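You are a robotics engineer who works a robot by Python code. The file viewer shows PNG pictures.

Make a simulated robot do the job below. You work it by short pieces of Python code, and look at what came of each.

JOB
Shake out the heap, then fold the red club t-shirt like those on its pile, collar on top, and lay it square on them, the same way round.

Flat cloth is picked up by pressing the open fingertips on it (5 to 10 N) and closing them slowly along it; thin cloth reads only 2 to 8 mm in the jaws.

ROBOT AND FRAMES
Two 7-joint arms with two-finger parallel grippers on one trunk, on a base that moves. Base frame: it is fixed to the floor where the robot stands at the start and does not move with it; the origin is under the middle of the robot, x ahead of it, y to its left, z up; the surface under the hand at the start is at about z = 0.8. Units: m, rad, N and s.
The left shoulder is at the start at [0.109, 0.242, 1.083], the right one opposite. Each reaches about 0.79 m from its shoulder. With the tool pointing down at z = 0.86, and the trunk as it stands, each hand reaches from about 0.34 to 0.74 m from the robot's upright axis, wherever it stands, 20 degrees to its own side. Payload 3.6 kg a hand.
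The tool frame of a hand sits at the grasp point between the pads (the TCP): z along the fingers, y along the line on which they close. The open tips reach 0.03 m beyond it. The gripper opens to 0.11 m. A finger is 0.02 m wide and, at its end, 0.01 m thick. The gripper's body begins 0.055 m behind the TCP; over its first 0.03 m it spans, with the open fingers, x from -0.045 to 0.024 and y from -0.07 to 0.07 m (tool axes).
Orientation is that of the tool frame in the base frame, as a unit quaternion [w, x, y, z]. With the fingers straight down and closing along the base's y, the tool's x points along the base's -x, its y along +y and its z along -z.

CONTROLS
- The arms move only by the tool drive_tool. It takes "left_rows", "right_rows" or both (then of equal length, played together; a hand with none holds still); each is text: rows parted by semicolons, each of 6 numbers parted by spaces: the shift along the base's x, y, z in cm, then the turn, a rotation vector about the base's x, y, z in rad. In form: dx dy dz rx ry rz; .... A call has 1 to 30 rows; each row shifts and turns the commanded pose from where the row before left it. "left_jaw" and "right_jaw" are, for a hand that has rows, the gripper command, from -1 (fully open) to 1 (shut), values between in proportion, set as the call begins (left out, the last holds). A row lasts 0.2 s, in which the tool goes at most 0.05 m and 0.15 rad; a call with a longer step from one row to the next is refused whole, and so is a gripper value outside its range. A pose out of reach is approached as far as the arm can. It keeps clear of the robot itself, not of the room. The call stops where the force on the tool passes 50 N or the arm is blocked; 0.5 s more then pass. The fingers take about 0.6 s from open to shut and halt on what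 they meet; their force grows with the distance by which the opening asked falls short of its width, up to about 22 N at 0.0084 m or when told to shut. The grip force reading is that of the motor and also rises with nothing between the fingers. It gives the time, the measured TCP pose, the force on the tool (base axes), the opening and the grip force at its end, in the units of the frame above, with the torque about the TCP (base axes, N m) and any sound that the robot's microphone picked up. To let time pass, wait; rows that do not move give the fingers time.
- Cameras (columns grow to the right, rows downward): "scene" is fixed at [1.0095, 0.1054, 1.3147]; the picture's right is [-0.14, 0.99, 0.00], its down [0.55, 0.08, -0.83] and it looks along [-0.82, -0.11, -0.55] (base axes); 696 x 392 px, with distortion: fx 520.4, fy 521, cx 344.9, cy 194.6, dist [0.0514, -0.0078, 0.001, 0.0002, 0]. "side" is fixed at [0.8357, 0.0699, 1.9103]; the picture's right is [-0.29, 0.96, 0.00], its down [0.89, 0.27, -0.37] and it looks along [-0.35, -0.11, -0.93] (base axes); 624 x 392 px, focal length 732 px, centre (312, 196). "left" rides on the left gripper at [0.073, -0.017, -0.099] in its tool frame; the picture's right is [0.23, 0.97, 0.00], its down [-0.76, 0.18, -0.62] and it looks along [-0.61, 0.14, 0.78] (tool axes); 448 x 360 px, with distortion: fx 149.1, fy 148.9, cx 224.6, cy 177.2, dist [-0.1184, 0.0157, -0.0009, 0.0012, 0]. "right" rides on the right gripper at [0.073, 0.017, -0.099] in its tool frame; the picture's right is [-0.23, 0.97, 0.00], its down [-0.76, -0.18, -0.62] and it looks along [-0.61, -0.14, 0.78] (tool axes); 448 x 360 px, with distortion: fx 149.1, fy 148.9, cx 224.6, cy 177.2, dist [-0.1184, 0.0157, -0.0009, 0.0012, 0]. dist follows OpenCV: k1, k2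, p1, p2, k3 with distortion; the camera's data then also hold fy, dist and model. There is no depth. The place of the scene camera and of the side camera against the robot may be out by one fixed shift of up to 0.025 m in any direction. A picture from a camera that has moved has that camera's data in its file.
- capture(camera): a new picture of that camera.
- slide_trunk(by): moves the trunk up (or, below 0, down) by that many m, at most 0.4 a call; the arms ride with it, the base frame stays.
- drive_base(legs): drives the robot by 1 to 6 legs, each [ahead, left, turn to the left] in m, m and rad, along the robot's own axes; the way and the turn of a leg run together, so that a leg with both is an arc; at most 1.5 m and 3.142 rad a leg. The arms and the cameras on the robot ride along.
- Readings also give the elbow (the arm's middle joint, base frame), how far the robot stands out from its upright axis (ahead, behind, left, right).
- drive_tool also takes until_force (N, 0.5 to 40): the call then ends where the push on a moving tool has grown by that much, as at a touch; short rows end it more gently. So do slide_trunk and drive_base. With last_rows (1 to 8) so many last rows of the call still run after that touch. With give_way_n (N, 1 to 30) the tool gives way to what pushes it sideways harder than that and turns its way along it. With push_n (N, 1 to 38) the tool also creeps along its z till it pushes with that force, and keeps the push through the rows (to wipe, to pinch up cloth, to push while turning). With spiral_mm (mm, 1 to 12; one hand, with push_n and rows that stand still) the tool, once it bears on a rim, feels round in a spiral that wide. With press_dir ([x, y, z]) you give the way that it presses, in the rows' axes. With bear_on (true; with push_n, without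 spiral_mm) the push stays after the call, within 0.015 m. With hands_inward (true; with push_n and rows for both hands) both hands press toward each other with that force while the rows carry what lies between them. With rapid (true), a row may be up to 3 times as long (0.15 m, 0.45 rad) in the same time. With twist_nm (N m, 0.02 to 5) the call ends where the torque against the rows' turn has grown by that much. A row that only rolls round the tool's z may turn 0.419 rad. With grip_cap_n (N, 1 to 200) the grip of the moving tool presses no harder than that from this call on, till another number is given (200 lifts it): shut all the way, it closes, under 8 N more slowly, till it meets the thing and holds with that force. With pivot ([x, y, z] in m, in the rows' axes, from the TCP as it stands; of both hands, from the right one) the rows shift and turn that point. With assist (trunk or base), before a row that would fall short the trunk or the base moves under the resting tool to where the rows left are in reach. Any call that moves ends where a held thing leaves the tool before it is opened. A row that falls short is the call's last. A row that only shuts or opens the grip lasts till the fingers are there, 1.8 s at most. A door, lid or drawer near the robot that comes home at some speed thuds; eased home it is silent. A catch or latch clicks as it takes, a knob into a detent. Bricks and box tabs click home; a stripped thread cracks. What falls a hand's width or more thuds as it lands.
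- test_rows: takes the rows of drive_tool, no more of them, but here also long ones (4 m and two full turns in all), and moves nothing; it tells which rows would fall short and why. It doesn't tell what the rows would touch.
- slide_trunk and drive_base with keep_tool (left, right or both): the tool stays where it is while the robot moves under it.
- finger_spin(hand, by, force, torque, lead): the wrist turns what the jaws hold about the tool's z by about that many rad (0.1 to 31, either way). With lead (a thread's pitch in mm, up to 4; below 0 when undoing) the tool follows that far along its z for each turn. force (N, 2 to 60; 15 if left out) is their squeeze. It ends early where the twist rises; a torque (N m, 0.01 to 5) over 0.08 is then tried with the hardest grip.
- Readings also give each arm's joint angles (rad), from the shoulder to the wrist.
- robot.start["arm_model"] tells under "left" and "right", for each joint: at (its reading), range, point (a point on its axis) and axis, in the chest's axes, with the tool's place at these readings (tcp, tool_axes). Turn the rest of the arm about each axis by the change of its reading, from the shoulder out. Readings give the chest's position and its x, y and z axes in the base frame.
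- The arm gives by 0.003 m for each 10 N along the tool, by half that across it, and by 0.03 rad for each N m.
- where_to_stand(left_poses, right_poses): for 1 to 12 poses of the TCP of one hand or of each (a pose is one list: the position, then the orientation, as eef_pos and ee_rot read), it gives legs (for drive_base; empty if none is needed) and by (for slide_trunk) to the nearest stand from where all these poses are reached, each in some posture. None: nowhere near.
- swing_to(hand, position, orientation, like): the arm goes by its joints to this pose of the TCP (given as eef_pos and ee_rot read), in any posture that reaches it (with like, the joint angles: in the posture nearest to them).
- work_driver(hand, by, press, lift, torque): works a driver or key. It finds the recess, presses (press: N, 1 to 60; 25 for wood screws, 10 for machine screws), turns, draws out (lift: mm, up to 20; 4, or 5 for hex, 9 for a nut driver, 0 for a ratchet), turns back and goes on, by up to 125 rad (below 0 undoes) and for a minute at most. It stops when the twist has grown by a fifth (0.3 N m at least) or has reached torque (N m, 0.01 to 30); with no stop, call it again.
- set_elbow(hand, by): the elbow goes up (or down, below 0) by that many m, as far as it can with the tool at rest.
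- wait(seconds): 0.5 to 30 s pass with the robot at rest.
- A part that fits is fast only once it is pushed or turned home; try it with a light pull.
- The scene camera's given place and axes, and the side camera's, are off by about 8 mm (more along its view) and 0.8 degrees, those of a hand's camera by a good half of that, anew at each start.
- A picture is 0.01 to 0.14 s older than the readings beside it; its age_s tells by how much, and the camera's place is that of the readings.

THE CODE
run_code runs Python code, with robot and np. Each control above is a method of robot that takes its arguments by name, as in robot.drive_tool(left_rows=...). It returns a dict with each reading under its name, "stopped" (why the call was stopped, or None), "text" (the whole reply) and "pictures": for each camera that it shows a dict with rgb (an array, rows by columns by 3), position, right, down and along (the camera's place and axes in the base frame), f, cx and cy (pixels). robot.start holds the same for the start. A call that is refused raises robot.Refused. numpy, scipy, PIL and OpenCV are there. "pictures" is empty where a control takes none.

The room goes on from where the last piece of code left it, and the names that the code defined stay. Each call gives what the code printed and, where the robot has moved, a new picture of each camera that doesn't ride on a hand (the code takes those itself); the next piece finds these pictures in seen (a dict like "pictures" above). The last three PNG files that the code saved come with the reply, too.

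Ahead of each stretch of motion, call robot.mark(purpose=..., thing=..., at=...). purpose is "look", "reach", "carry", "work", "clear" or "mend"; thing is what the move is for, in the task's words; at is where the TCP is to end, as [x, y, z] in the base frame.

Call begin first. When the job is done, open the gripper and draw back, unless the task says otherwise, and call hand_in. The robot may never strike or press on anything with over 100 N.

Request:
begin()

```text
The code runs in /workdir/runs/start0.
time_s: 0.0
left_eef_pos: [0.5132, 0.1904, 1.1048]
left_ee_rot: [-0.003, -0.001, 1.0, -0.001]
left_contact_force: [0.0, 0.0, 0.0]
left_torque: [0.0, 0.0, 0.0]
left_grip_width: 0.1101
left_grip_force: 0.1
left_joint angles: [2.405, 0.648, -1.71, 1.604, 2.829, -2.211, 1.758]
left_elbow: [0.334, 0.4069, 1.2259]
right_eef_pos: [0.456, -0.1538, 1.1101]
right_ee_rot: [0.001, 0.0, 1.0, 0.004]
right_contact_force: [0.0, 0.0, 0.0]
right_torque: [0.0, 0.0, 0.0]
right_grip_width: 0.1101
right_grip_force: 0.1
right_joint angles: [2.443, 0.649, -1.646, 1.808, -1.766, 2.154, -2.7]
right_elbow: [0.327, -0.4068, 1.2361]
trunk travel left (down, up): [-0.201, 0.562]
robot x, y, heading: [0.0025, -0.0012, -0.001]
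stands out: [0.57, 0.27, 0.48, 0.47]
chest position: [0.0908, -0.0, 1.0876]
chest axes: [[0.968, 0.0, -0.2508], [0.0, 1.0, 0.0], [0.2508, 0.0, 0.968]]
at 0 s; pictures: scene, side
```

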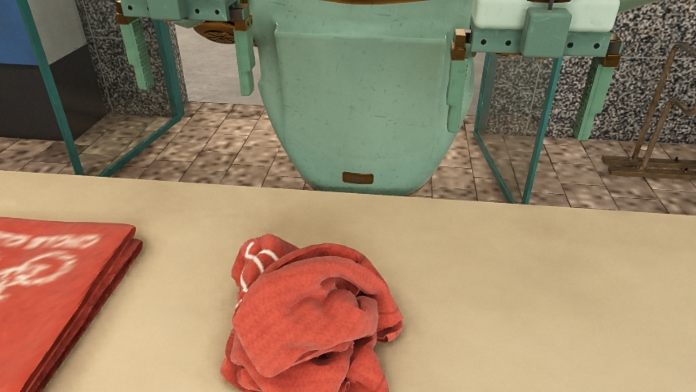

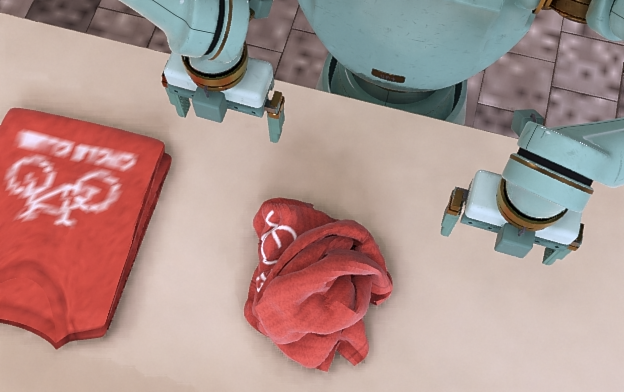

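```python
import cv2, os
from PIL import Image
print(robot.start.keys())
print(robot.start['arm_model'])
P={}
for c in ['scene','side','left','right']:
    r=robot.capture(camera=c)
    P[c]=r['pictures'][c]
    print(c,{k:v for k,v in P[c].items() if k!='rgb'})
def save(p,name,s=2):
    im=p['rgb'] if isinstance(p,dict) else p
    Image.fromarray(cv2.resize(im,None,fx=s,fy=s,interpolation=cv2.INTER_CUBIC)).save(name)
save(P['left'],'l.png'); save(P['right'],'r.png'); save(P['side'],'s.png')
P0=dict(P)
```

```text
dict_keys(['stopped', 'text', 'time_s', 'left_eef_pos', 'left_ee_rot', 'left_contact_force', 'left_torque', 'left_grip_width', 'left_grip_force', 'left_joint angles', 'left_elbow', 'right_eef_pos', 'right_ee_rot', 'right_contact_force', 'right_torque', 'right_grip_width', 'right_grip_force', 'right_joint angles', 'right_elbow', 'trunk travel left (down, up)', 'robot x, y, heading', 'stands out', 'chest position', 'chest axes', 'pictures', 'arm_model'])
{'left': {'at': [2.40524, 0.64804, -1.71077, 1.60448, 2.82988, -2.21081, 1.75755], 'range': [[-1.15192, 2.96706], [-0.40143, 2.56563], [-2.56563, 2.56563], [0.03491, 2.51327], [-2.86234, 2.86234], [-2.86234, 2.86234], [-3.00197, 3.00197]], 'point': [[0.0192, 0.1737, 0.0001], [0.0192, 0.2417, 0.0001], [0.0693, 0.2982, 0.0555], [0.2009, 0.407, 0.1947], [0.2618, 0.3492, 0.2427], [0.357, 0.1907, 0.3072], [0.3706, 0.1906, 0.2539]], 'axis': [[0.0, -1.0, 0.0], [-0.7414, 0.0, 0.6711], [-0.535, -0.6037, -0.5911], [0.6776, 0.1112, -0.7269], [-0.4862, 0.8094, -0.3294], [-0.9482, 0.1601, 0.2743], [-0.2468, 0.0021, 0.9691]], 'slides': [False, False, False, False, False, False, False], 'tcp': [0.4039, 0.1903, 0.1231], 'tool_axes': [[-0.9691, -0.002, -0.2467], [-0.0015, 1.0, -0.0025], [0.2468, -0.0021, -0.9691]]}, 'right': {'at':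 [2.44398, 0.64891, -1.64585, 1.80886, -1.7654, 2.15443, -2.7002], 'range': [[-1.15192, 2.96706], [-0.40143, 2.56563], [-2.56563, 2.56563], [0.03491, 2.51327], [-2.86234, 2.86234], [-2.86234, 2.86234], [-3.00197, 3.00197]], 'point': [[0.0192, -0.1737, 0.0001], [0.0192, -0.2417, 0.0001], [0.0671, -0.2983, 0.0573], [0.1918, -0.4071, 0.2028], [0.238, -0.3345, 0.2468], [0.299, -0.1554, 0.2973], [0.3129, -0.1549, 0.2441]], 'axis': [[0.0, -1.0, 0.0], [0.7668, 0.0, -0.6419], [0.5114, -0.6044, 0.6109], [-0.7355, 0.0597, 0.6749], [0.3112, 0.9146, 0.2583], [-0.2324, 0.7873, -0.5711], [0.2537, 0.0085, -0.9673]], 'slides': [False, False, False, False, False, False, False], 'tcp': [0.3472, -0.1538, 0.1136], 'tool_axes': [[-0.9673, 0.0002, -0.2537], [-0.002, 1.0, 0.0083], [0.2537, 0.0085, -0.9673]]}}
scene {'position': array([1.0095, 0.1054, 1.3147]), 'right': array([-0.1379,  0.9904,  0.    ]), 'down': array([ 0.5484,  0.0764, -0.8327]), 'along': array([-0.8248, -0.1148, -0.5537]), 'f': 520.4, 'cx': 344.9, 'cy': 194.6, 'fy': 521.0, 'dist': array([ 0.0514, -0.0078,  0.001 ,  0.0002,  0.    ]), 'model': 'radial', 'age_s': 0.046}
side {'position': array([0.8357, 0.0699, 1.9103]), 'right': array([-0.2933,  0.956 ,  0.    ]), 'down': array([ 0.8892,  0.2728, -0.3673]), 'along': array([-0.3512, -0.1077, -0.9301]), 'f': 731.5, 'cx': 312.0, 'cy': 196.0, 'age_s': 0.038}
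left {'position': array([0.4404, 0.1735, 1.2038]), 'right': array([-0.2291,  0.9734, -0.0022]), 'down': array([0.7642, 0.1814, 0.6189]), 'along': array([ 0.6029,  0.1401, -0.7855]), 'f': 149.1, 'cx': 224.6, 'cy': 177.2, 'fy': 148.9, 'dist': array([-0.1184,  0.0157, -0.0009,  0.0012,  0.    ]), 'model': 'radial', 'age_s': 0.028}
right {'position': array([ 0.3826, -0.1371,  1.2093]), 'right': array([0.2273, 0.9738, 0.0078]), 'down': array([ 0.7601, -0.1824,  0.6237]), 'along': array([ 0.6087, -0.1358, -0.7816]), 'f': 149.1, 'cx': 224.6, 'cy': 177.2, 'fy': 148.9, 'dist': array([-0.1184,  0.0157, -0.0009,  0.0012,  0.    ]), 'model': 'radial', 'age_s': 0.05}
at 0 s; pictures: l.png, r.png, s.png
```

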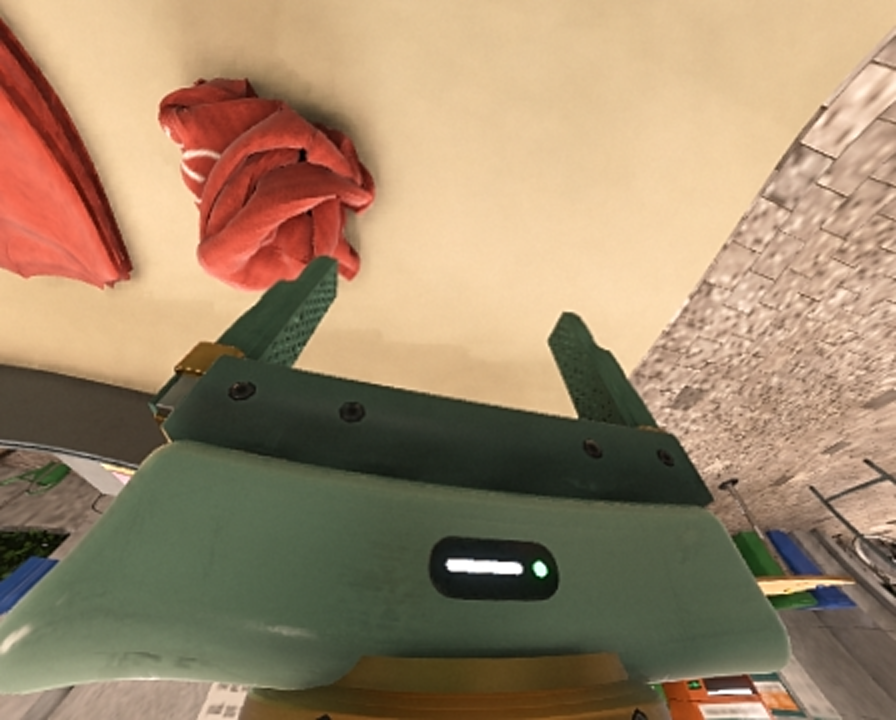

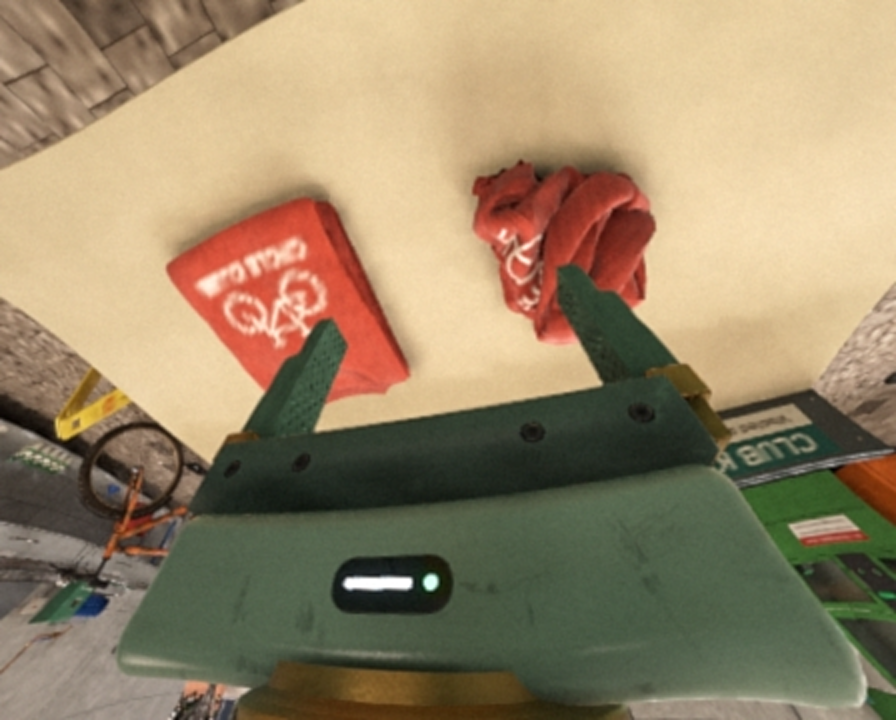

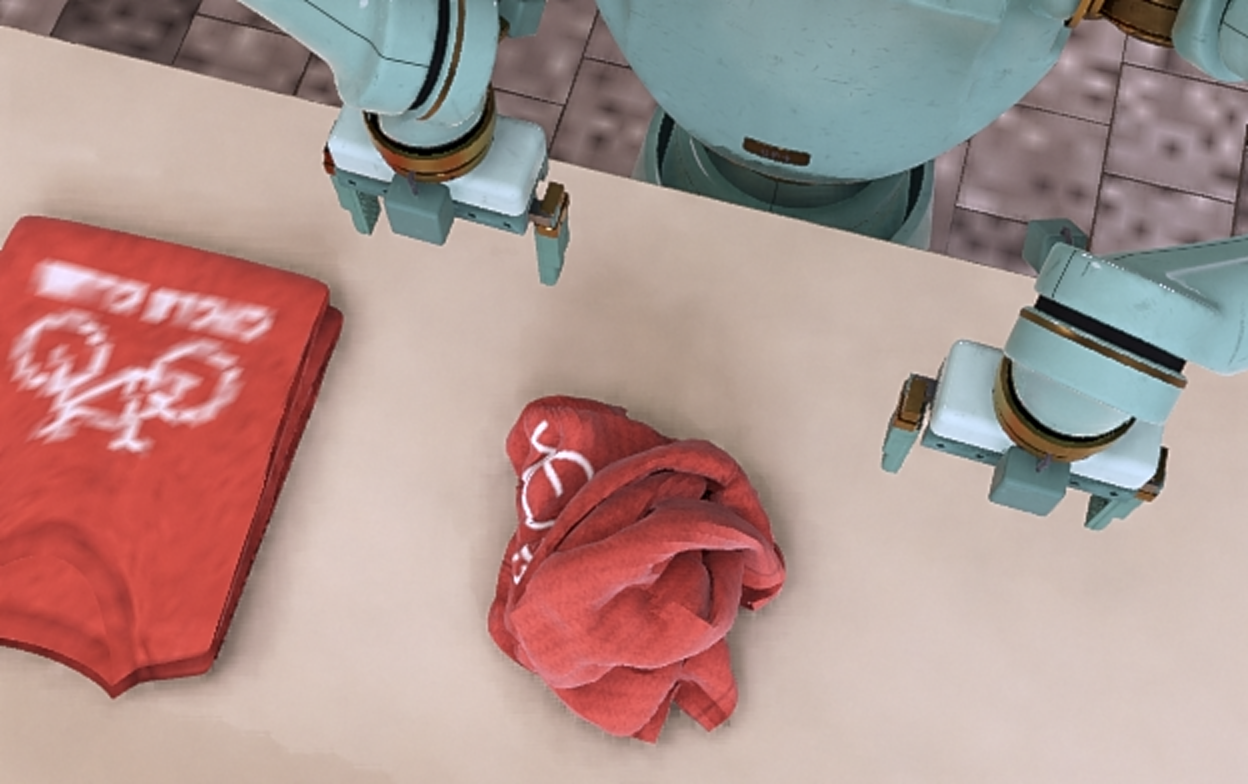

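```python
def proj(p,X):
    X=np.asarray(X,float); d=X-p['position']
    z=d@p['along']; x=d@p['right']/z; y=d@p['down']/z
    if 'dist' in p:
        k1,k2,p1,p2,k3=p['dist']; r2=x*x+y*y
        f=1+k1*r2+k2*r2*r2+k3*r2**3
        x,y=x*f+2*p1*x*y+p2*(r2+2*x*x), y*f+p1*(r2+2*y*y)+2*p2*x*y
    u=p['f']*x+p['cx']; v=p.get('fy',p['f'])*y+p['cy']
    u=np.where(z>0.02,u,-1e4)
    return np.stack([u,v],-1)
def ray(p,uv):
    K=np.array([[p['f'],0,p['cx']],[0,p.get('fy',p['f']),p['cy']],[0,0,1]])
    q=cv2.undistortPointsIter(np.array([[uv]],float),K,np.array(p.get('dist',np.zeros(5)),float),None,None,(3,100,1e-9))[0,0]
    d=q[0]*p['right']+q[1]*p['down']+p['along']
    return d/np.linalg.norm(d)
def hit(p,uv,z=0.8):
    d=ray(p,uv); return p['position']+d*(z-p['position'][2])/d[2]
def tri(*a):
    A=np.zeros((3,3));b=np.zeros(3)
    for p,uv in a:
        d=ray(p,uv);M=np.eye(3)-np.outer(d,d);A+=M;b+=M@p['position']
    X=np.linalg.solve(A,b)
    return X,[float(np.linalg.norm(np.cross(X-p['position'],ray(p,uv)))) for p,uv in a]
def ortho(p,z=0.8,xr=(0.2,1.1),yr=(-0.8,0.7),s=800,grid=0.1):
    # top view: x up, y left
    H=int((xr[1]-xr[0])*s);W=int((yr[1]-yr[0])*s)
    xs=xr[1]-np.arange(H)/s; ys=yr[1]-np.arange(W)/s
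    X=np.stack(np.broadcast_arrays(xs[:,None],ys[None,:],z),-1)
    uv=proj(p,X).astype(np.float32)
    im=cv2.remap(p['rgb'],uv[...,0],uv[...,1],cv2.INTER_CUBIC).copy()
    if grid:
        ov=im.copy()
        for x in np.arange(np.ceil(xr[0]/grid-1e-6)*grid,xr[1]+1e-6,grid):
            r=int(round((xr[1]-x)*s));cv2.line(ov,(0,r),(W,r),(0,0,255),1)
        for y in np.arange(np.ceil(yr[0]/grid-1e-6)*grid,yr[1]+1e-6,grid):
            c=int(round((yr[1]-y)*s));cv2.line(ov,(c,0),(c,H),(0,0,255),1)
        im=cv2.addWeighted(im,0.7,ov,0.3,0)
        for x in np.arange(np.ceil(xr[0]/grid-1e-6)*grid,xr[1]+1e-6,grid):
            r=int(round((xr[1]-x)*s));cv2.putText(im,'%.2f'%x,(2,r-2),0,0.4,(0,120,255),1)
        for y in np.arange(np.ceil(yr[0]/grid-1e-6)*grid,yr[1]+1e-6,grid):
            c=int(round((yr[1]-y)*s));cv2.putText(im,'%.2f'%y,(c+2,H-4),0,0.4,(0,120,255),1)
    return im
def sv(im,n): Image.fromarray(im).save(n)
sv(ortho(P['side']),'a.png');sv(ortho(P['right']),'b.png');sv(ortho(P['left']),'c.png')
```

```text
at 0 s; pictures: a.png, b.png, c.png
```

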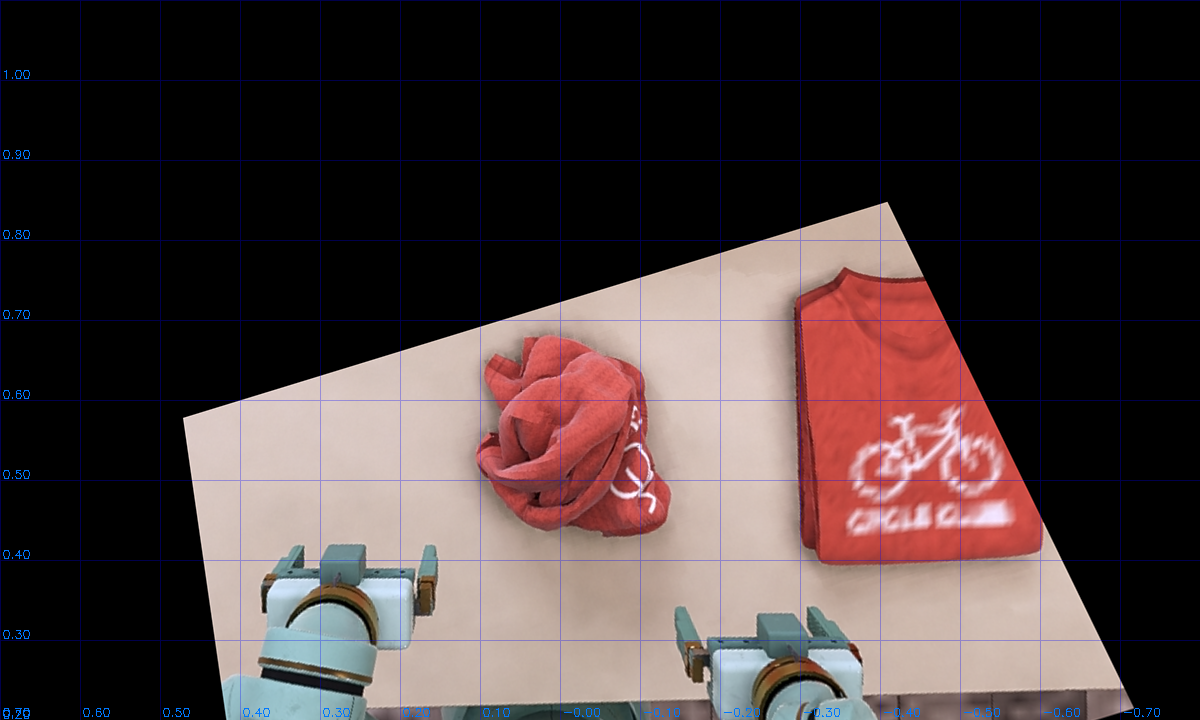

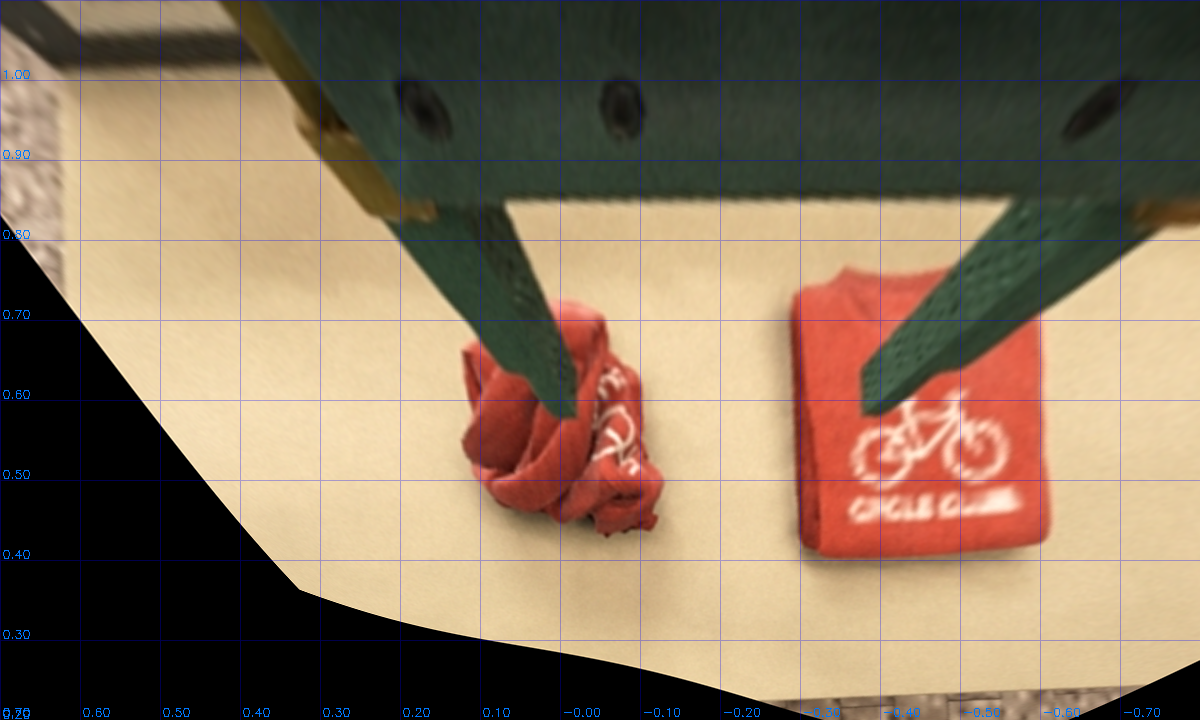

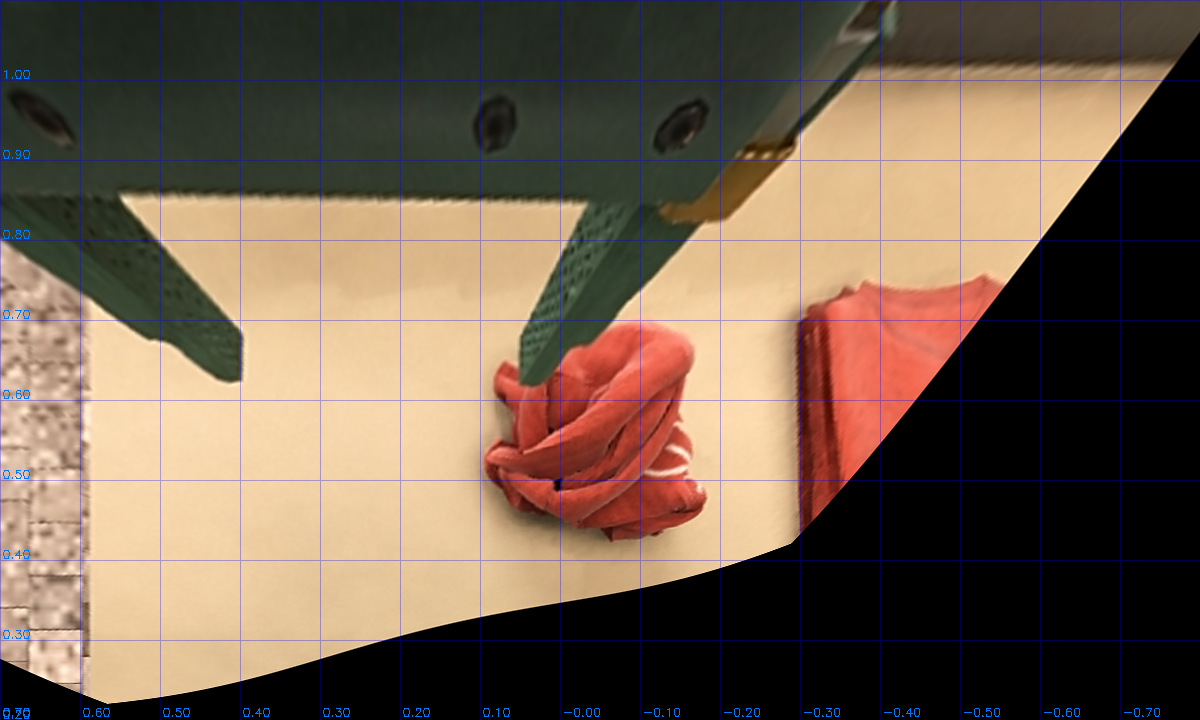

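```python
def avg(c,n=6):
    ps=[robot.capture(camera=c)['pictures'][c] for _ in range(n)]
    p=dict(ps[-1]); p['rgb']=np.mean([q['rgb'].astype(float) for q in ps],0).round().astype(np.uint8); return p
def crop(p,box,s=4,name=None,enh=False,tick=20):
    u0,v0,u1,v1=box
    im=p['rgb'][v0:v1,u0:u1]
    im=cv2.resize(im,None,fx=s,fy=s,interpolation=cv2.INTER_CUBIC)
    if enh:
        lab=cv2.cvtColor(im,cv2.COLOR_RGB2LAB)
        lab[...,0]=cv2.createCLAHE(3.0,(4,4)).apply(lab[...,0]); im=cv2.cvtColor(lab,cv2.COLOR_LAB2RGB)
    im=im.copy()
    for u in range((u0//tick+1)*tick,u1,tick):
        c=int((u-u0+0.5)*s);cv2.line(im,(c,0),(c,8),(0,0,255),1);cv2.putText(im,str(u),(c-12,20),0,0.4,(0,0,255),1)
    for v in range((v0//tick+1)*tick,v1,tick):
        c=int((v-v0+0.5)*s);cv2.line(im,(0,c),(8,c),(0,0,255),1);cv2.putText(im,str(v),(10,c+4),0,0.4,(0,0,255),1)
    if name: sv(im,name)
    return im
for c in ['scene','side','left','right']: P[c]=avg(c)
P0=dict(P)
crop(P['side'],(225,185,410,385),5,'a.png',True)
crop(P['scene'],(205,220,420,392),5,'b.png',True)
crop(P['side'],(0,95,190,360),4,'c.png',True)
```

```text
at 0 s; pictures: a.png, b.png, c.png
```

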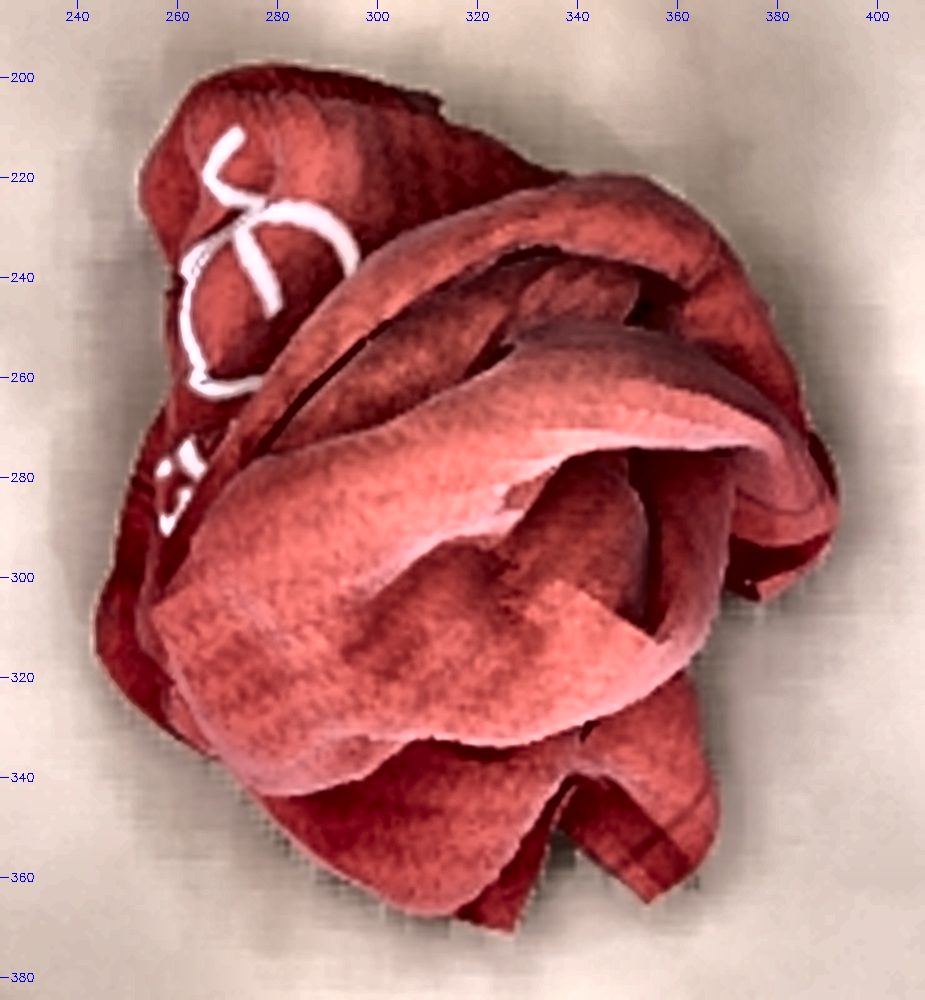

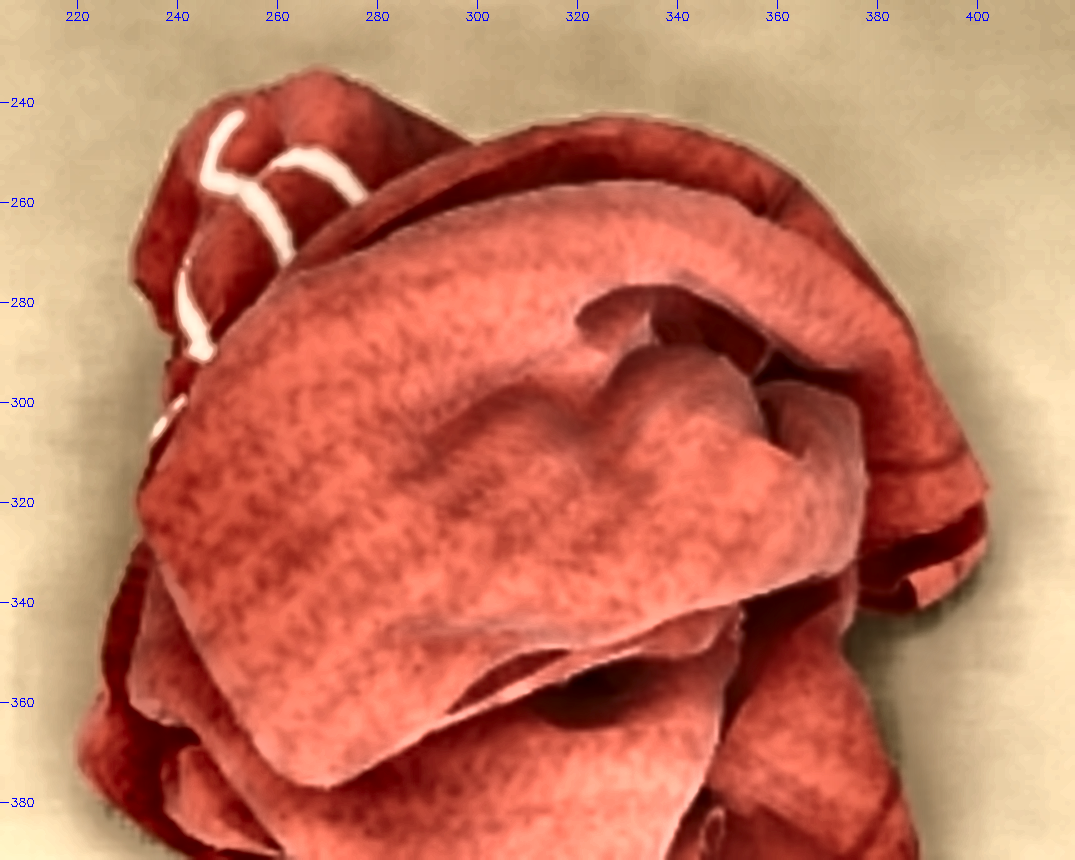

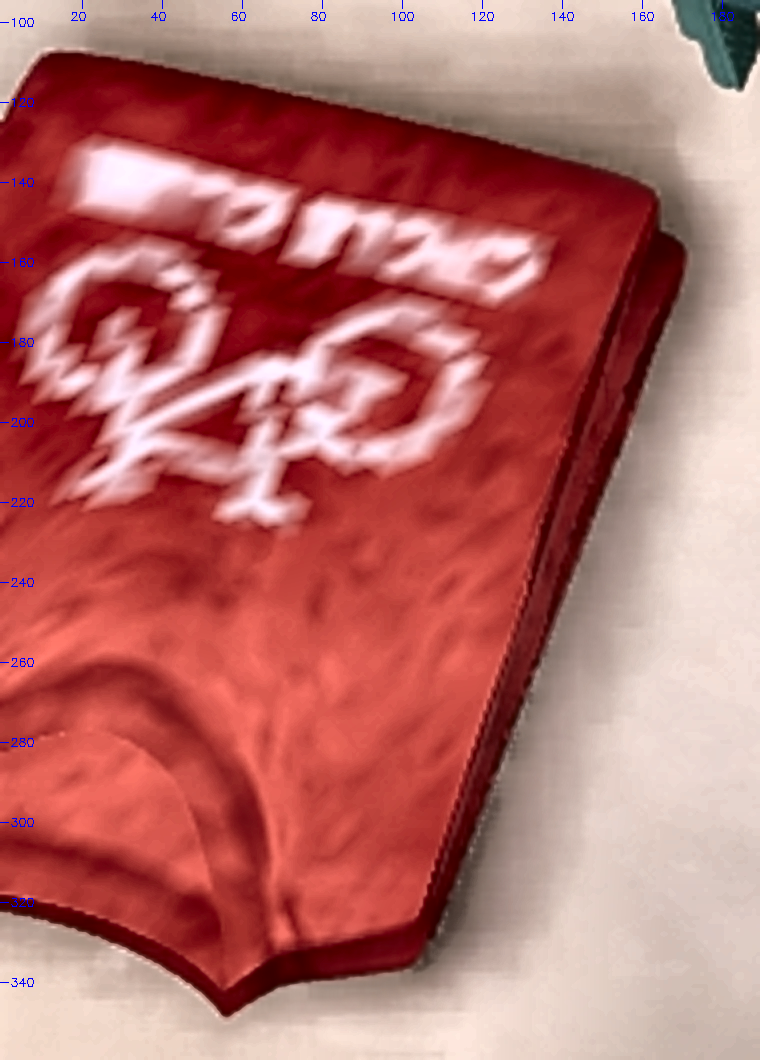

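```python
from scipy.spatial.transform import Rotation as Rot
def Rq(q): return Rot.from_quat([q[1],q[2],q[3],q[0]])
def qR(R):
    q=R.as_quat(); return [q[3],q[0],q[1],q[2]]
S=robot.capture(camera='side')
def tips(S,h):
    R=Rq(S[h+'_ee_rot']);p=np.array(S[h+'_eef_pos']);w=S[h+'_grip_width']/2
    return [p+R.apply([0,s*(w+0.004),0.03]) for s in (-1,1)]
ims=[]
for c in ['side','scene']:
    im=cv2.resize(P[c]['rgb'],None,fx=2,fy=2,interpolation=cv2.INTER_CUBIC)
    for h in ['left','right']:
        for t in tips(S,h):
            uv=proj(P[c],t);print(c,h,t.round(3),uv.round(1)); cv2.circle(im,tuple(((uv+0.5)*2).round().astype(int)),2,(255,0,0),-1)
    sv(im,c+'.png')
a=crop(P['left'],(70,30,200,155),5,None,True);b=crop(P['right'],(220,60,345,185),5,None,True)
sv(np.hstack([a,b]),'c.png')
print(tri((P['side'],(273,210)),(P['scene'],(253,242))))
print(tri((P['side'],(376,304)),(P['scene'],(386,341))))
print(tri((P['side'],(391,286)),(P['scene'],(402,318))))
print(tri((P['side'],(256,305)),(P['scene'],(233,321))))
print(tri((P['side'],(164,143)),(P['scene'],(135,227))))
print(tri((P['side'],(171,158)),(P['scene'],(143,242))))
```

```text
Traceback (most recent call last):
  File "code4", line 14, in <module>
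    for t in tips(S,h):
             ~~~~^^^^^
  File "code4", line 8, in tips
    R=Rq(S[h+'_ee_rot']);p=np.array(S[h+'_eef_pos']);w=S[h+'_grip_width']/2
         ~^^^^^^^^^^^^^
KeyError: 'left_ee_rot'
at 0 s; pictures: none, as the robot has not moved
```

```python
print({k:v for k,v in S.items() if k!='pictures'})
S=robot.start
for c in ['side','scene']:
    im=cv2.resize(P[c]['rgb'],None,fx=2,fy=2,interpolation=cv2.INTER_CUBIC)
    for h in ['left','right']:
        for t in tips(S,h):
            uv=proj(P[c],t);print(c,h,t.round(3),uv.round(1)); cv2.circle(im,tuple(int(v) for v in ((uv+0.5)*2).round()),2,(255,0,0),-1)
    sv(im,c+'.png')
a=crop(P['left'],(70,30,200,155),5,None,True);b=crop(P['right'],(220,60,345,185),5,None,True)
sv(np.hstack([a,b]),'c.png')
print(tri((P['side'],(273,210)),(P['scene'],(253,242))))
print(tri((P['side'],(376,304)),(P['scene'],(386,341))))
print(tri((P['side'],(391,286)),(P['scene'],(402,318))))
print(tri((P['side'],(256,305)),(P['scene'],(233,321))))
print(tri((P['side'],(164,143)),(P['scene'],(135,227))))
print(tri((P['side'],(171,158)),(P['scene'],(143,242))))
```

```text
{'stopped': None, 'text': 'taken', 'taken': ''}
side left [0.513 0.131 1.075] [438.9 226.4]
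side left [0.513 0.249 1.075] [535.6 253.8]
side right [ 0.456 -0.213  1.08 ] [188.  110.4]
side right [ 0.456 -0.095  1.081] [275.7 134.4]
scene left [0.513 0.131 1.075] [435.9 126.3]
scene left [0.513 0.249 1.075] [555.6 133.3]
scene right [ 0.456 -0.213  1.08 ] [143.8  83.3]
scene right [ 0.456 -0.095  1.081] [240.6  88.3]
(array([ 0.48151862, -0.09690563,  0.87139051]), [0.003463535674244767, 0.0034635356742447974])
(array([0.5565415 , 0.09167532, 0.79226819]), [0.0033594951264057536, 0.0033594951264057193])
(array([0.52503472, 0.10808182, 0.80295414]), [0.005130134332033018, 0.005130134332033056])
(array([ 0.6297714 , -0.0740447 ,  0.88165396]), [0.0026986262027864794, 0.0026986262027864365])
(array([ 0.40204131, -0.3164614 ,  0.81435813]), [0.0032142640459158415, 0.0032142640459158003])
(array([ 0.41785197, -0.30013236,  0.79838484]), [0.004028637133373657, 0.004028637133373802])
at 0 s; pictures: side.png, scene.png, c.png
```

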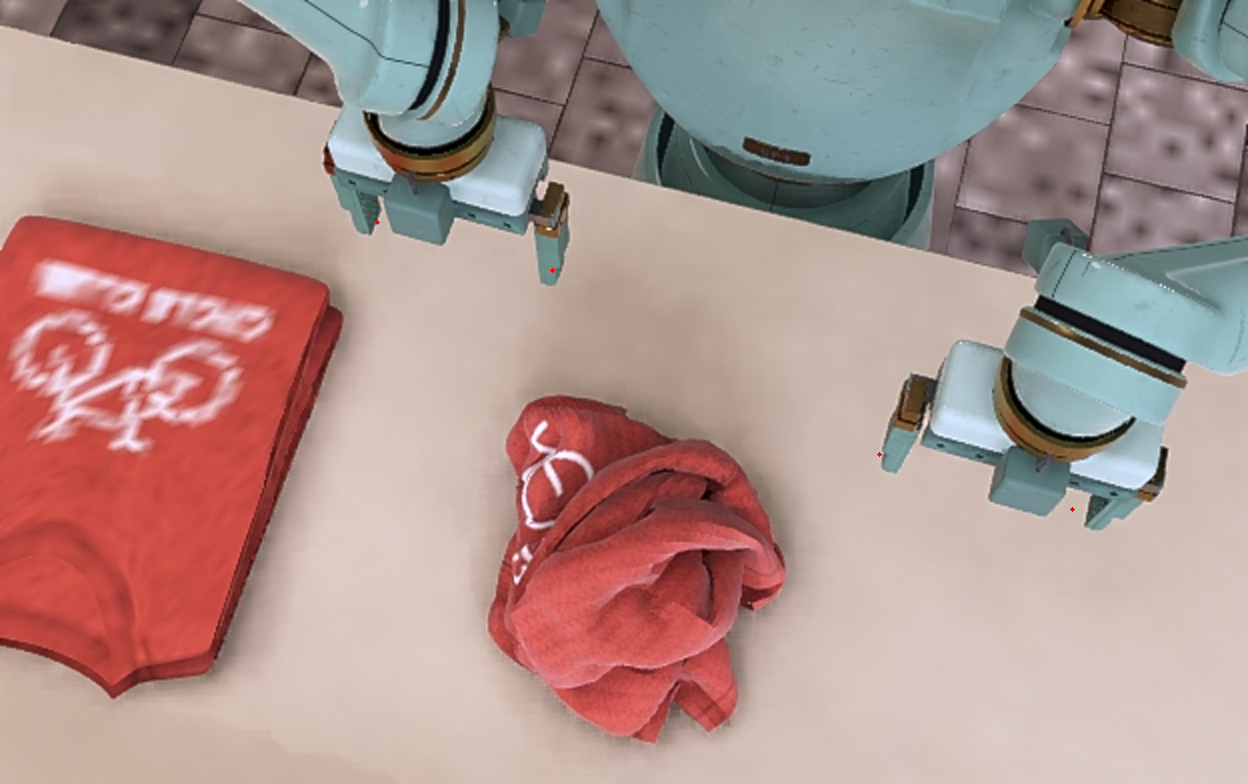

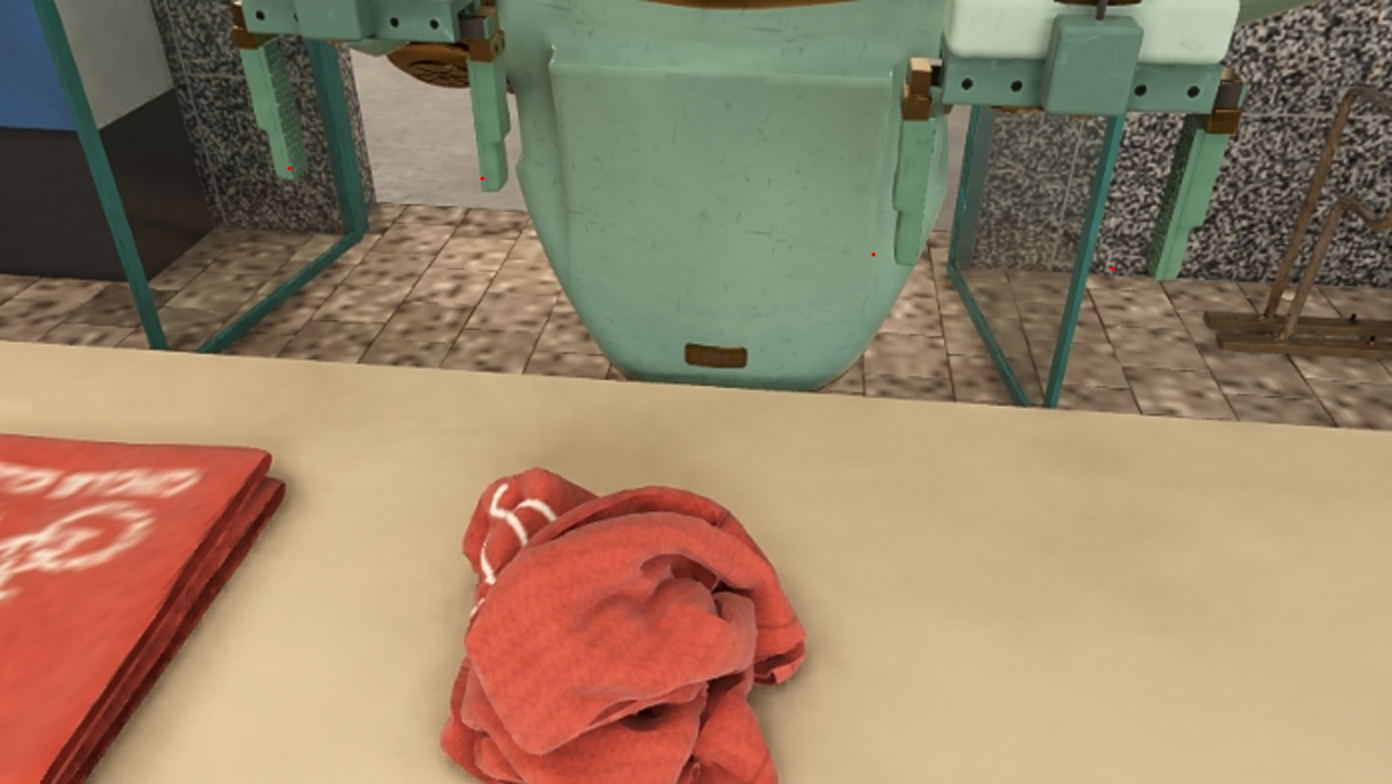

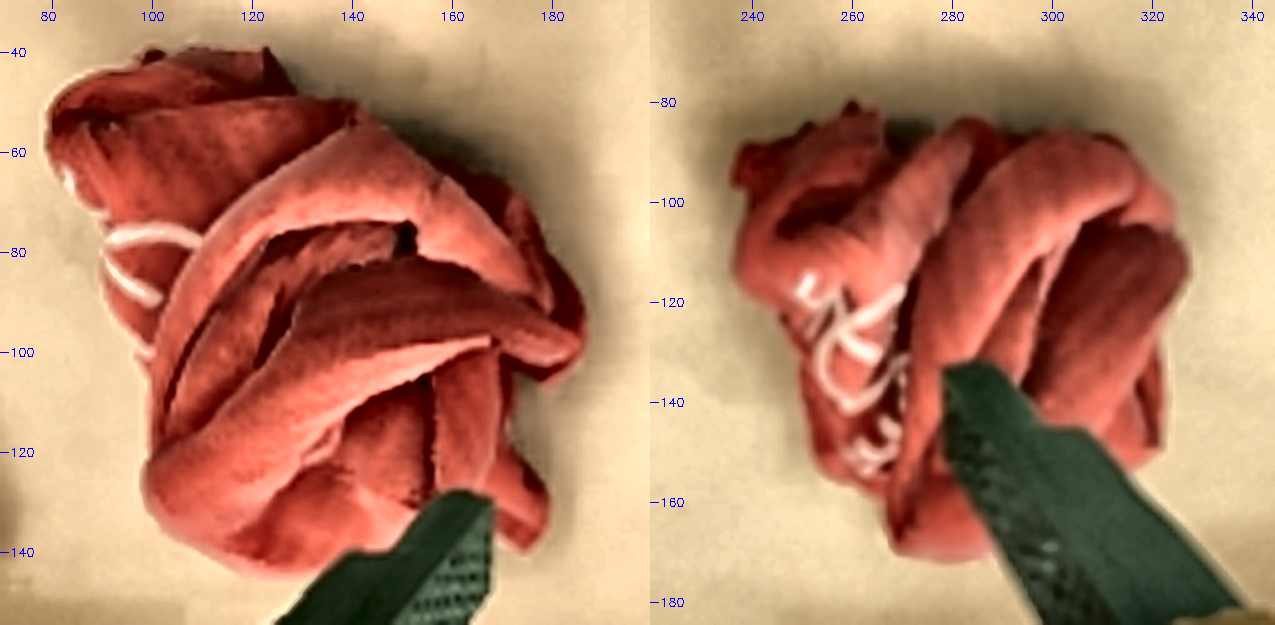

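```python
a=crop(P['right'],(70,85,215,210),6,'a.png',False,10)
b=crop(P['left'],(0,0,100,160),6,'b.png',False,10)
c=crop(P['scene'],(0,200,170,392),5,'c.png',False,10)
```

```text
at 0 s; pictures: a.png, b.png, c.png
```

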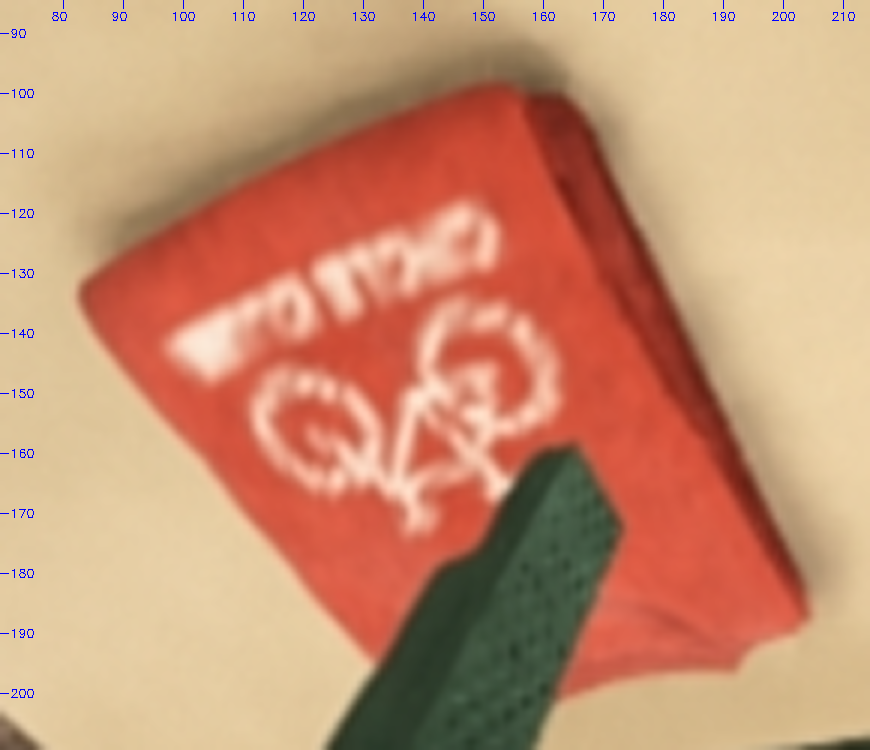

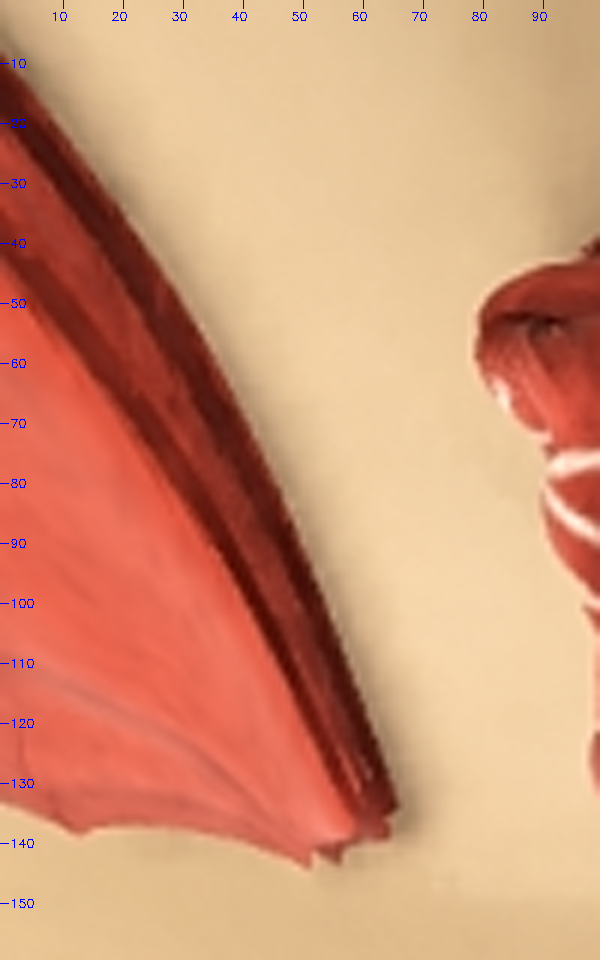

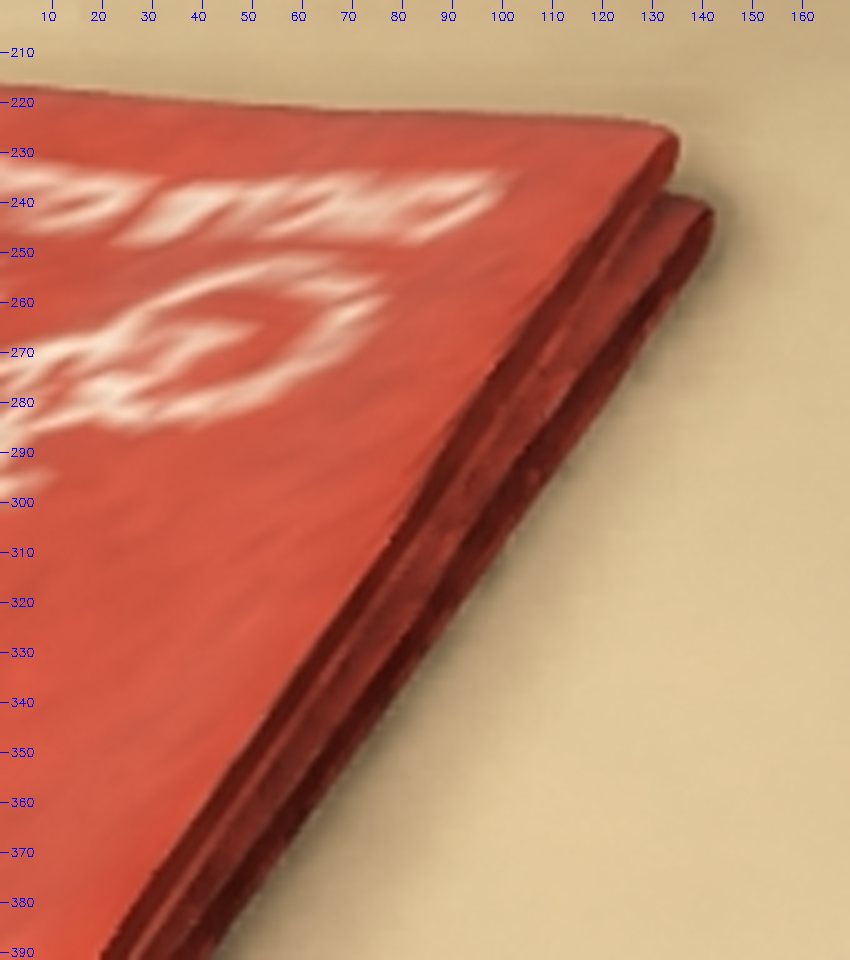

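```python
from scipy.optimize import least_squares
known=[]
T=tips(S,'right')+tips(S,'left')
for t,a,b in zip(T,[(182.3,114.8),(274.3,139.8),(444.8,233.3),(548.3,261.8)],[(143.8,88.3),(246.3,93.8),(452.3,130.8),(582.3,138.8)]):
    known+= [('side',t,a),('scene',t,b)]
pts={'A':{'side':(163.5,143),'scene':(134,226),'right':(156.5,100)},
'B':{'side':(56,341),'right':(192.5,196),'left':(51,144)},
'C':{'side':(103,325),'right':(204,188),'left':(58.5,139)},
'D':{'side':(9,109),'right':(83,133)},
'E':{'side':(273,210),'scene':(253,242),'right':(252,115),'left':(83,64)},
'F':{'side':(280,247),'scene':(263,271),'right':(264,131),'left':(101,90)},
'G':{'side':(376,304),'scene':(386,341),'left':(178,106)},
'H':{'side':(354,365),'left':(175,140)},
'I':{'side':(93,190),'scene':(38,267),'right':(150,146)}}
cams=['side','scene','left','right']
def adj(p,dp,dr):
    q=dict(p);R=Rot.from_rotvec(dr)
    q['position']=p['position']+dp
    for k in('right','down','along'): q[k]=R.apply(p[k])
    return q
def unpack(x):
    sh=x[:3];C={}
    for i,c in enumerate(cams):
        v=x[3+6*i:9+6*i]; C[c]=adj(P0[c],v[:3]+(sh if i<2 else 0),v[3:])
    return C,x[27:].reshape(-1,3)
def res(x):
    C,X=unpack(x);r=list(x[:3]/0.015)
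    for i in range(4):
        v=x[3+6*i:9+6*i];k=1 if i<2 else .6
        r+=list(v[:3]/(0.006*k))+list(v[3:]/(0.009*k))
    for c,t,uv in known: r+=list((proj(C[c],t)-uv)/2.5)
    for (n,o),Xi in zip(pts.items(),X):
        for c,uv in o.items(): r+=list((proj(C[c],Xi)-uv)/1.0)
    return np.array(r)
x0=np.r_[np.zeros(27),np.concatenate([tri(*[(P0[c],uv) for c,uv in o.items()])[0] for o in pts.values()])]
sol=least_squares(res,x0);x=sol.x
print(x[:3].round(4));print(x[3:27].reshape(4,6).round(4));print(res(x).round(1))
for n,Xi in zip(pts,x[27:].reshape(-1,3)):print(n,Xi.round(4))
CORR={c:(x[3+6*i:6+6*i]+x[:3],x[6+6*i:9+6*i]) for i,c in enumerate(cams[:2])}
HC={}
for i,c in ((2,'left'),(3,'right')):
    M=np.array([P0[c][k] for k in('right','down','along')])
    HC[c]=(M@x[3+6*i:6+6*i],M@x[6+6*i:9+6*i])
def fix(c,p):
    if c in CORR: return adj(p,*CORR[c])
    M=np.array([p[k] for k in('right','down','along')])
    return adj(p,M.T@HC[c][0],M.T@HC[c][1])
def cap(c,n=3): return fix(c,avg(c,n))
```

```text
[-0.0218 -0.0117 -0.0188]
[[ 0.0002  0.0021 -0.008   0.0011 -0.0038 -0.0053]
 [-0.0037 -0.004   0.005  -0.002   0.01   -0.0007]
 [ 0.0018  0.0005  0.0015 -0.0002 -0.0022  0.0043]
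 [-0.0026 -0.0003  0.0033 -0.0017  0.0003 -0.0034]]
[-1.5 -0.8 -1.3  0.   0.3 -1.3  0.1 -0.4 -0.6 -0.6 -0.7  0.8 -0.2  1.1
 -0.1  0.5  0.1  0.4 -0.  -0.4  0.8 -0.7 -0.1  0.9 -0.3  0.1 -0.6  0.6
 -0.1  0.2 -0.7  0.3 -0.2 -0.2 -0.8  0.1  0.4  0.4  0.2 -1.   0.3 -0.4
 -0.1  0.3  0.3 -0.3 -0.1 -0.1 -0.3  0.2 -0.1 -1.1 -0.2  0.3  0.9  0.3
  0.  -0.9  0.3  0.3  0.2 -0.  -0.1  0.2  0.   0.1  0.8 -0.4 -0.3  0.2
 -0.4 -0.1 -0.3  0.2 -0.7 -0.4  0.6  1.1  0.2 -0.3 -0.1 -0.6 -0.3  0.2
 -0.   0.6  0.3  0.3  0.2 -0.6 -0.3 -0.7 -0.2  0.8  0.2 -0.1  0.6]
A [ 0.4051 -0.3074  0.8375]
B [ 0.7395 -0.3477  0.8242]
C [ 0.7003 -0.2864  0.8397]
D [ 0.4174 -0.5716  0.8316]
E [ 0.4803 -0.0991  0.8881]
F [ 0.5267 -0.0738  0.8815]
G [0.551  0.0795 0.8119]
H [0.6467 0.0736 0.8104]
I [ 0.5121 -0.3828  0.8414]
at 0 s; pictures: none, as the robot has not moved
```

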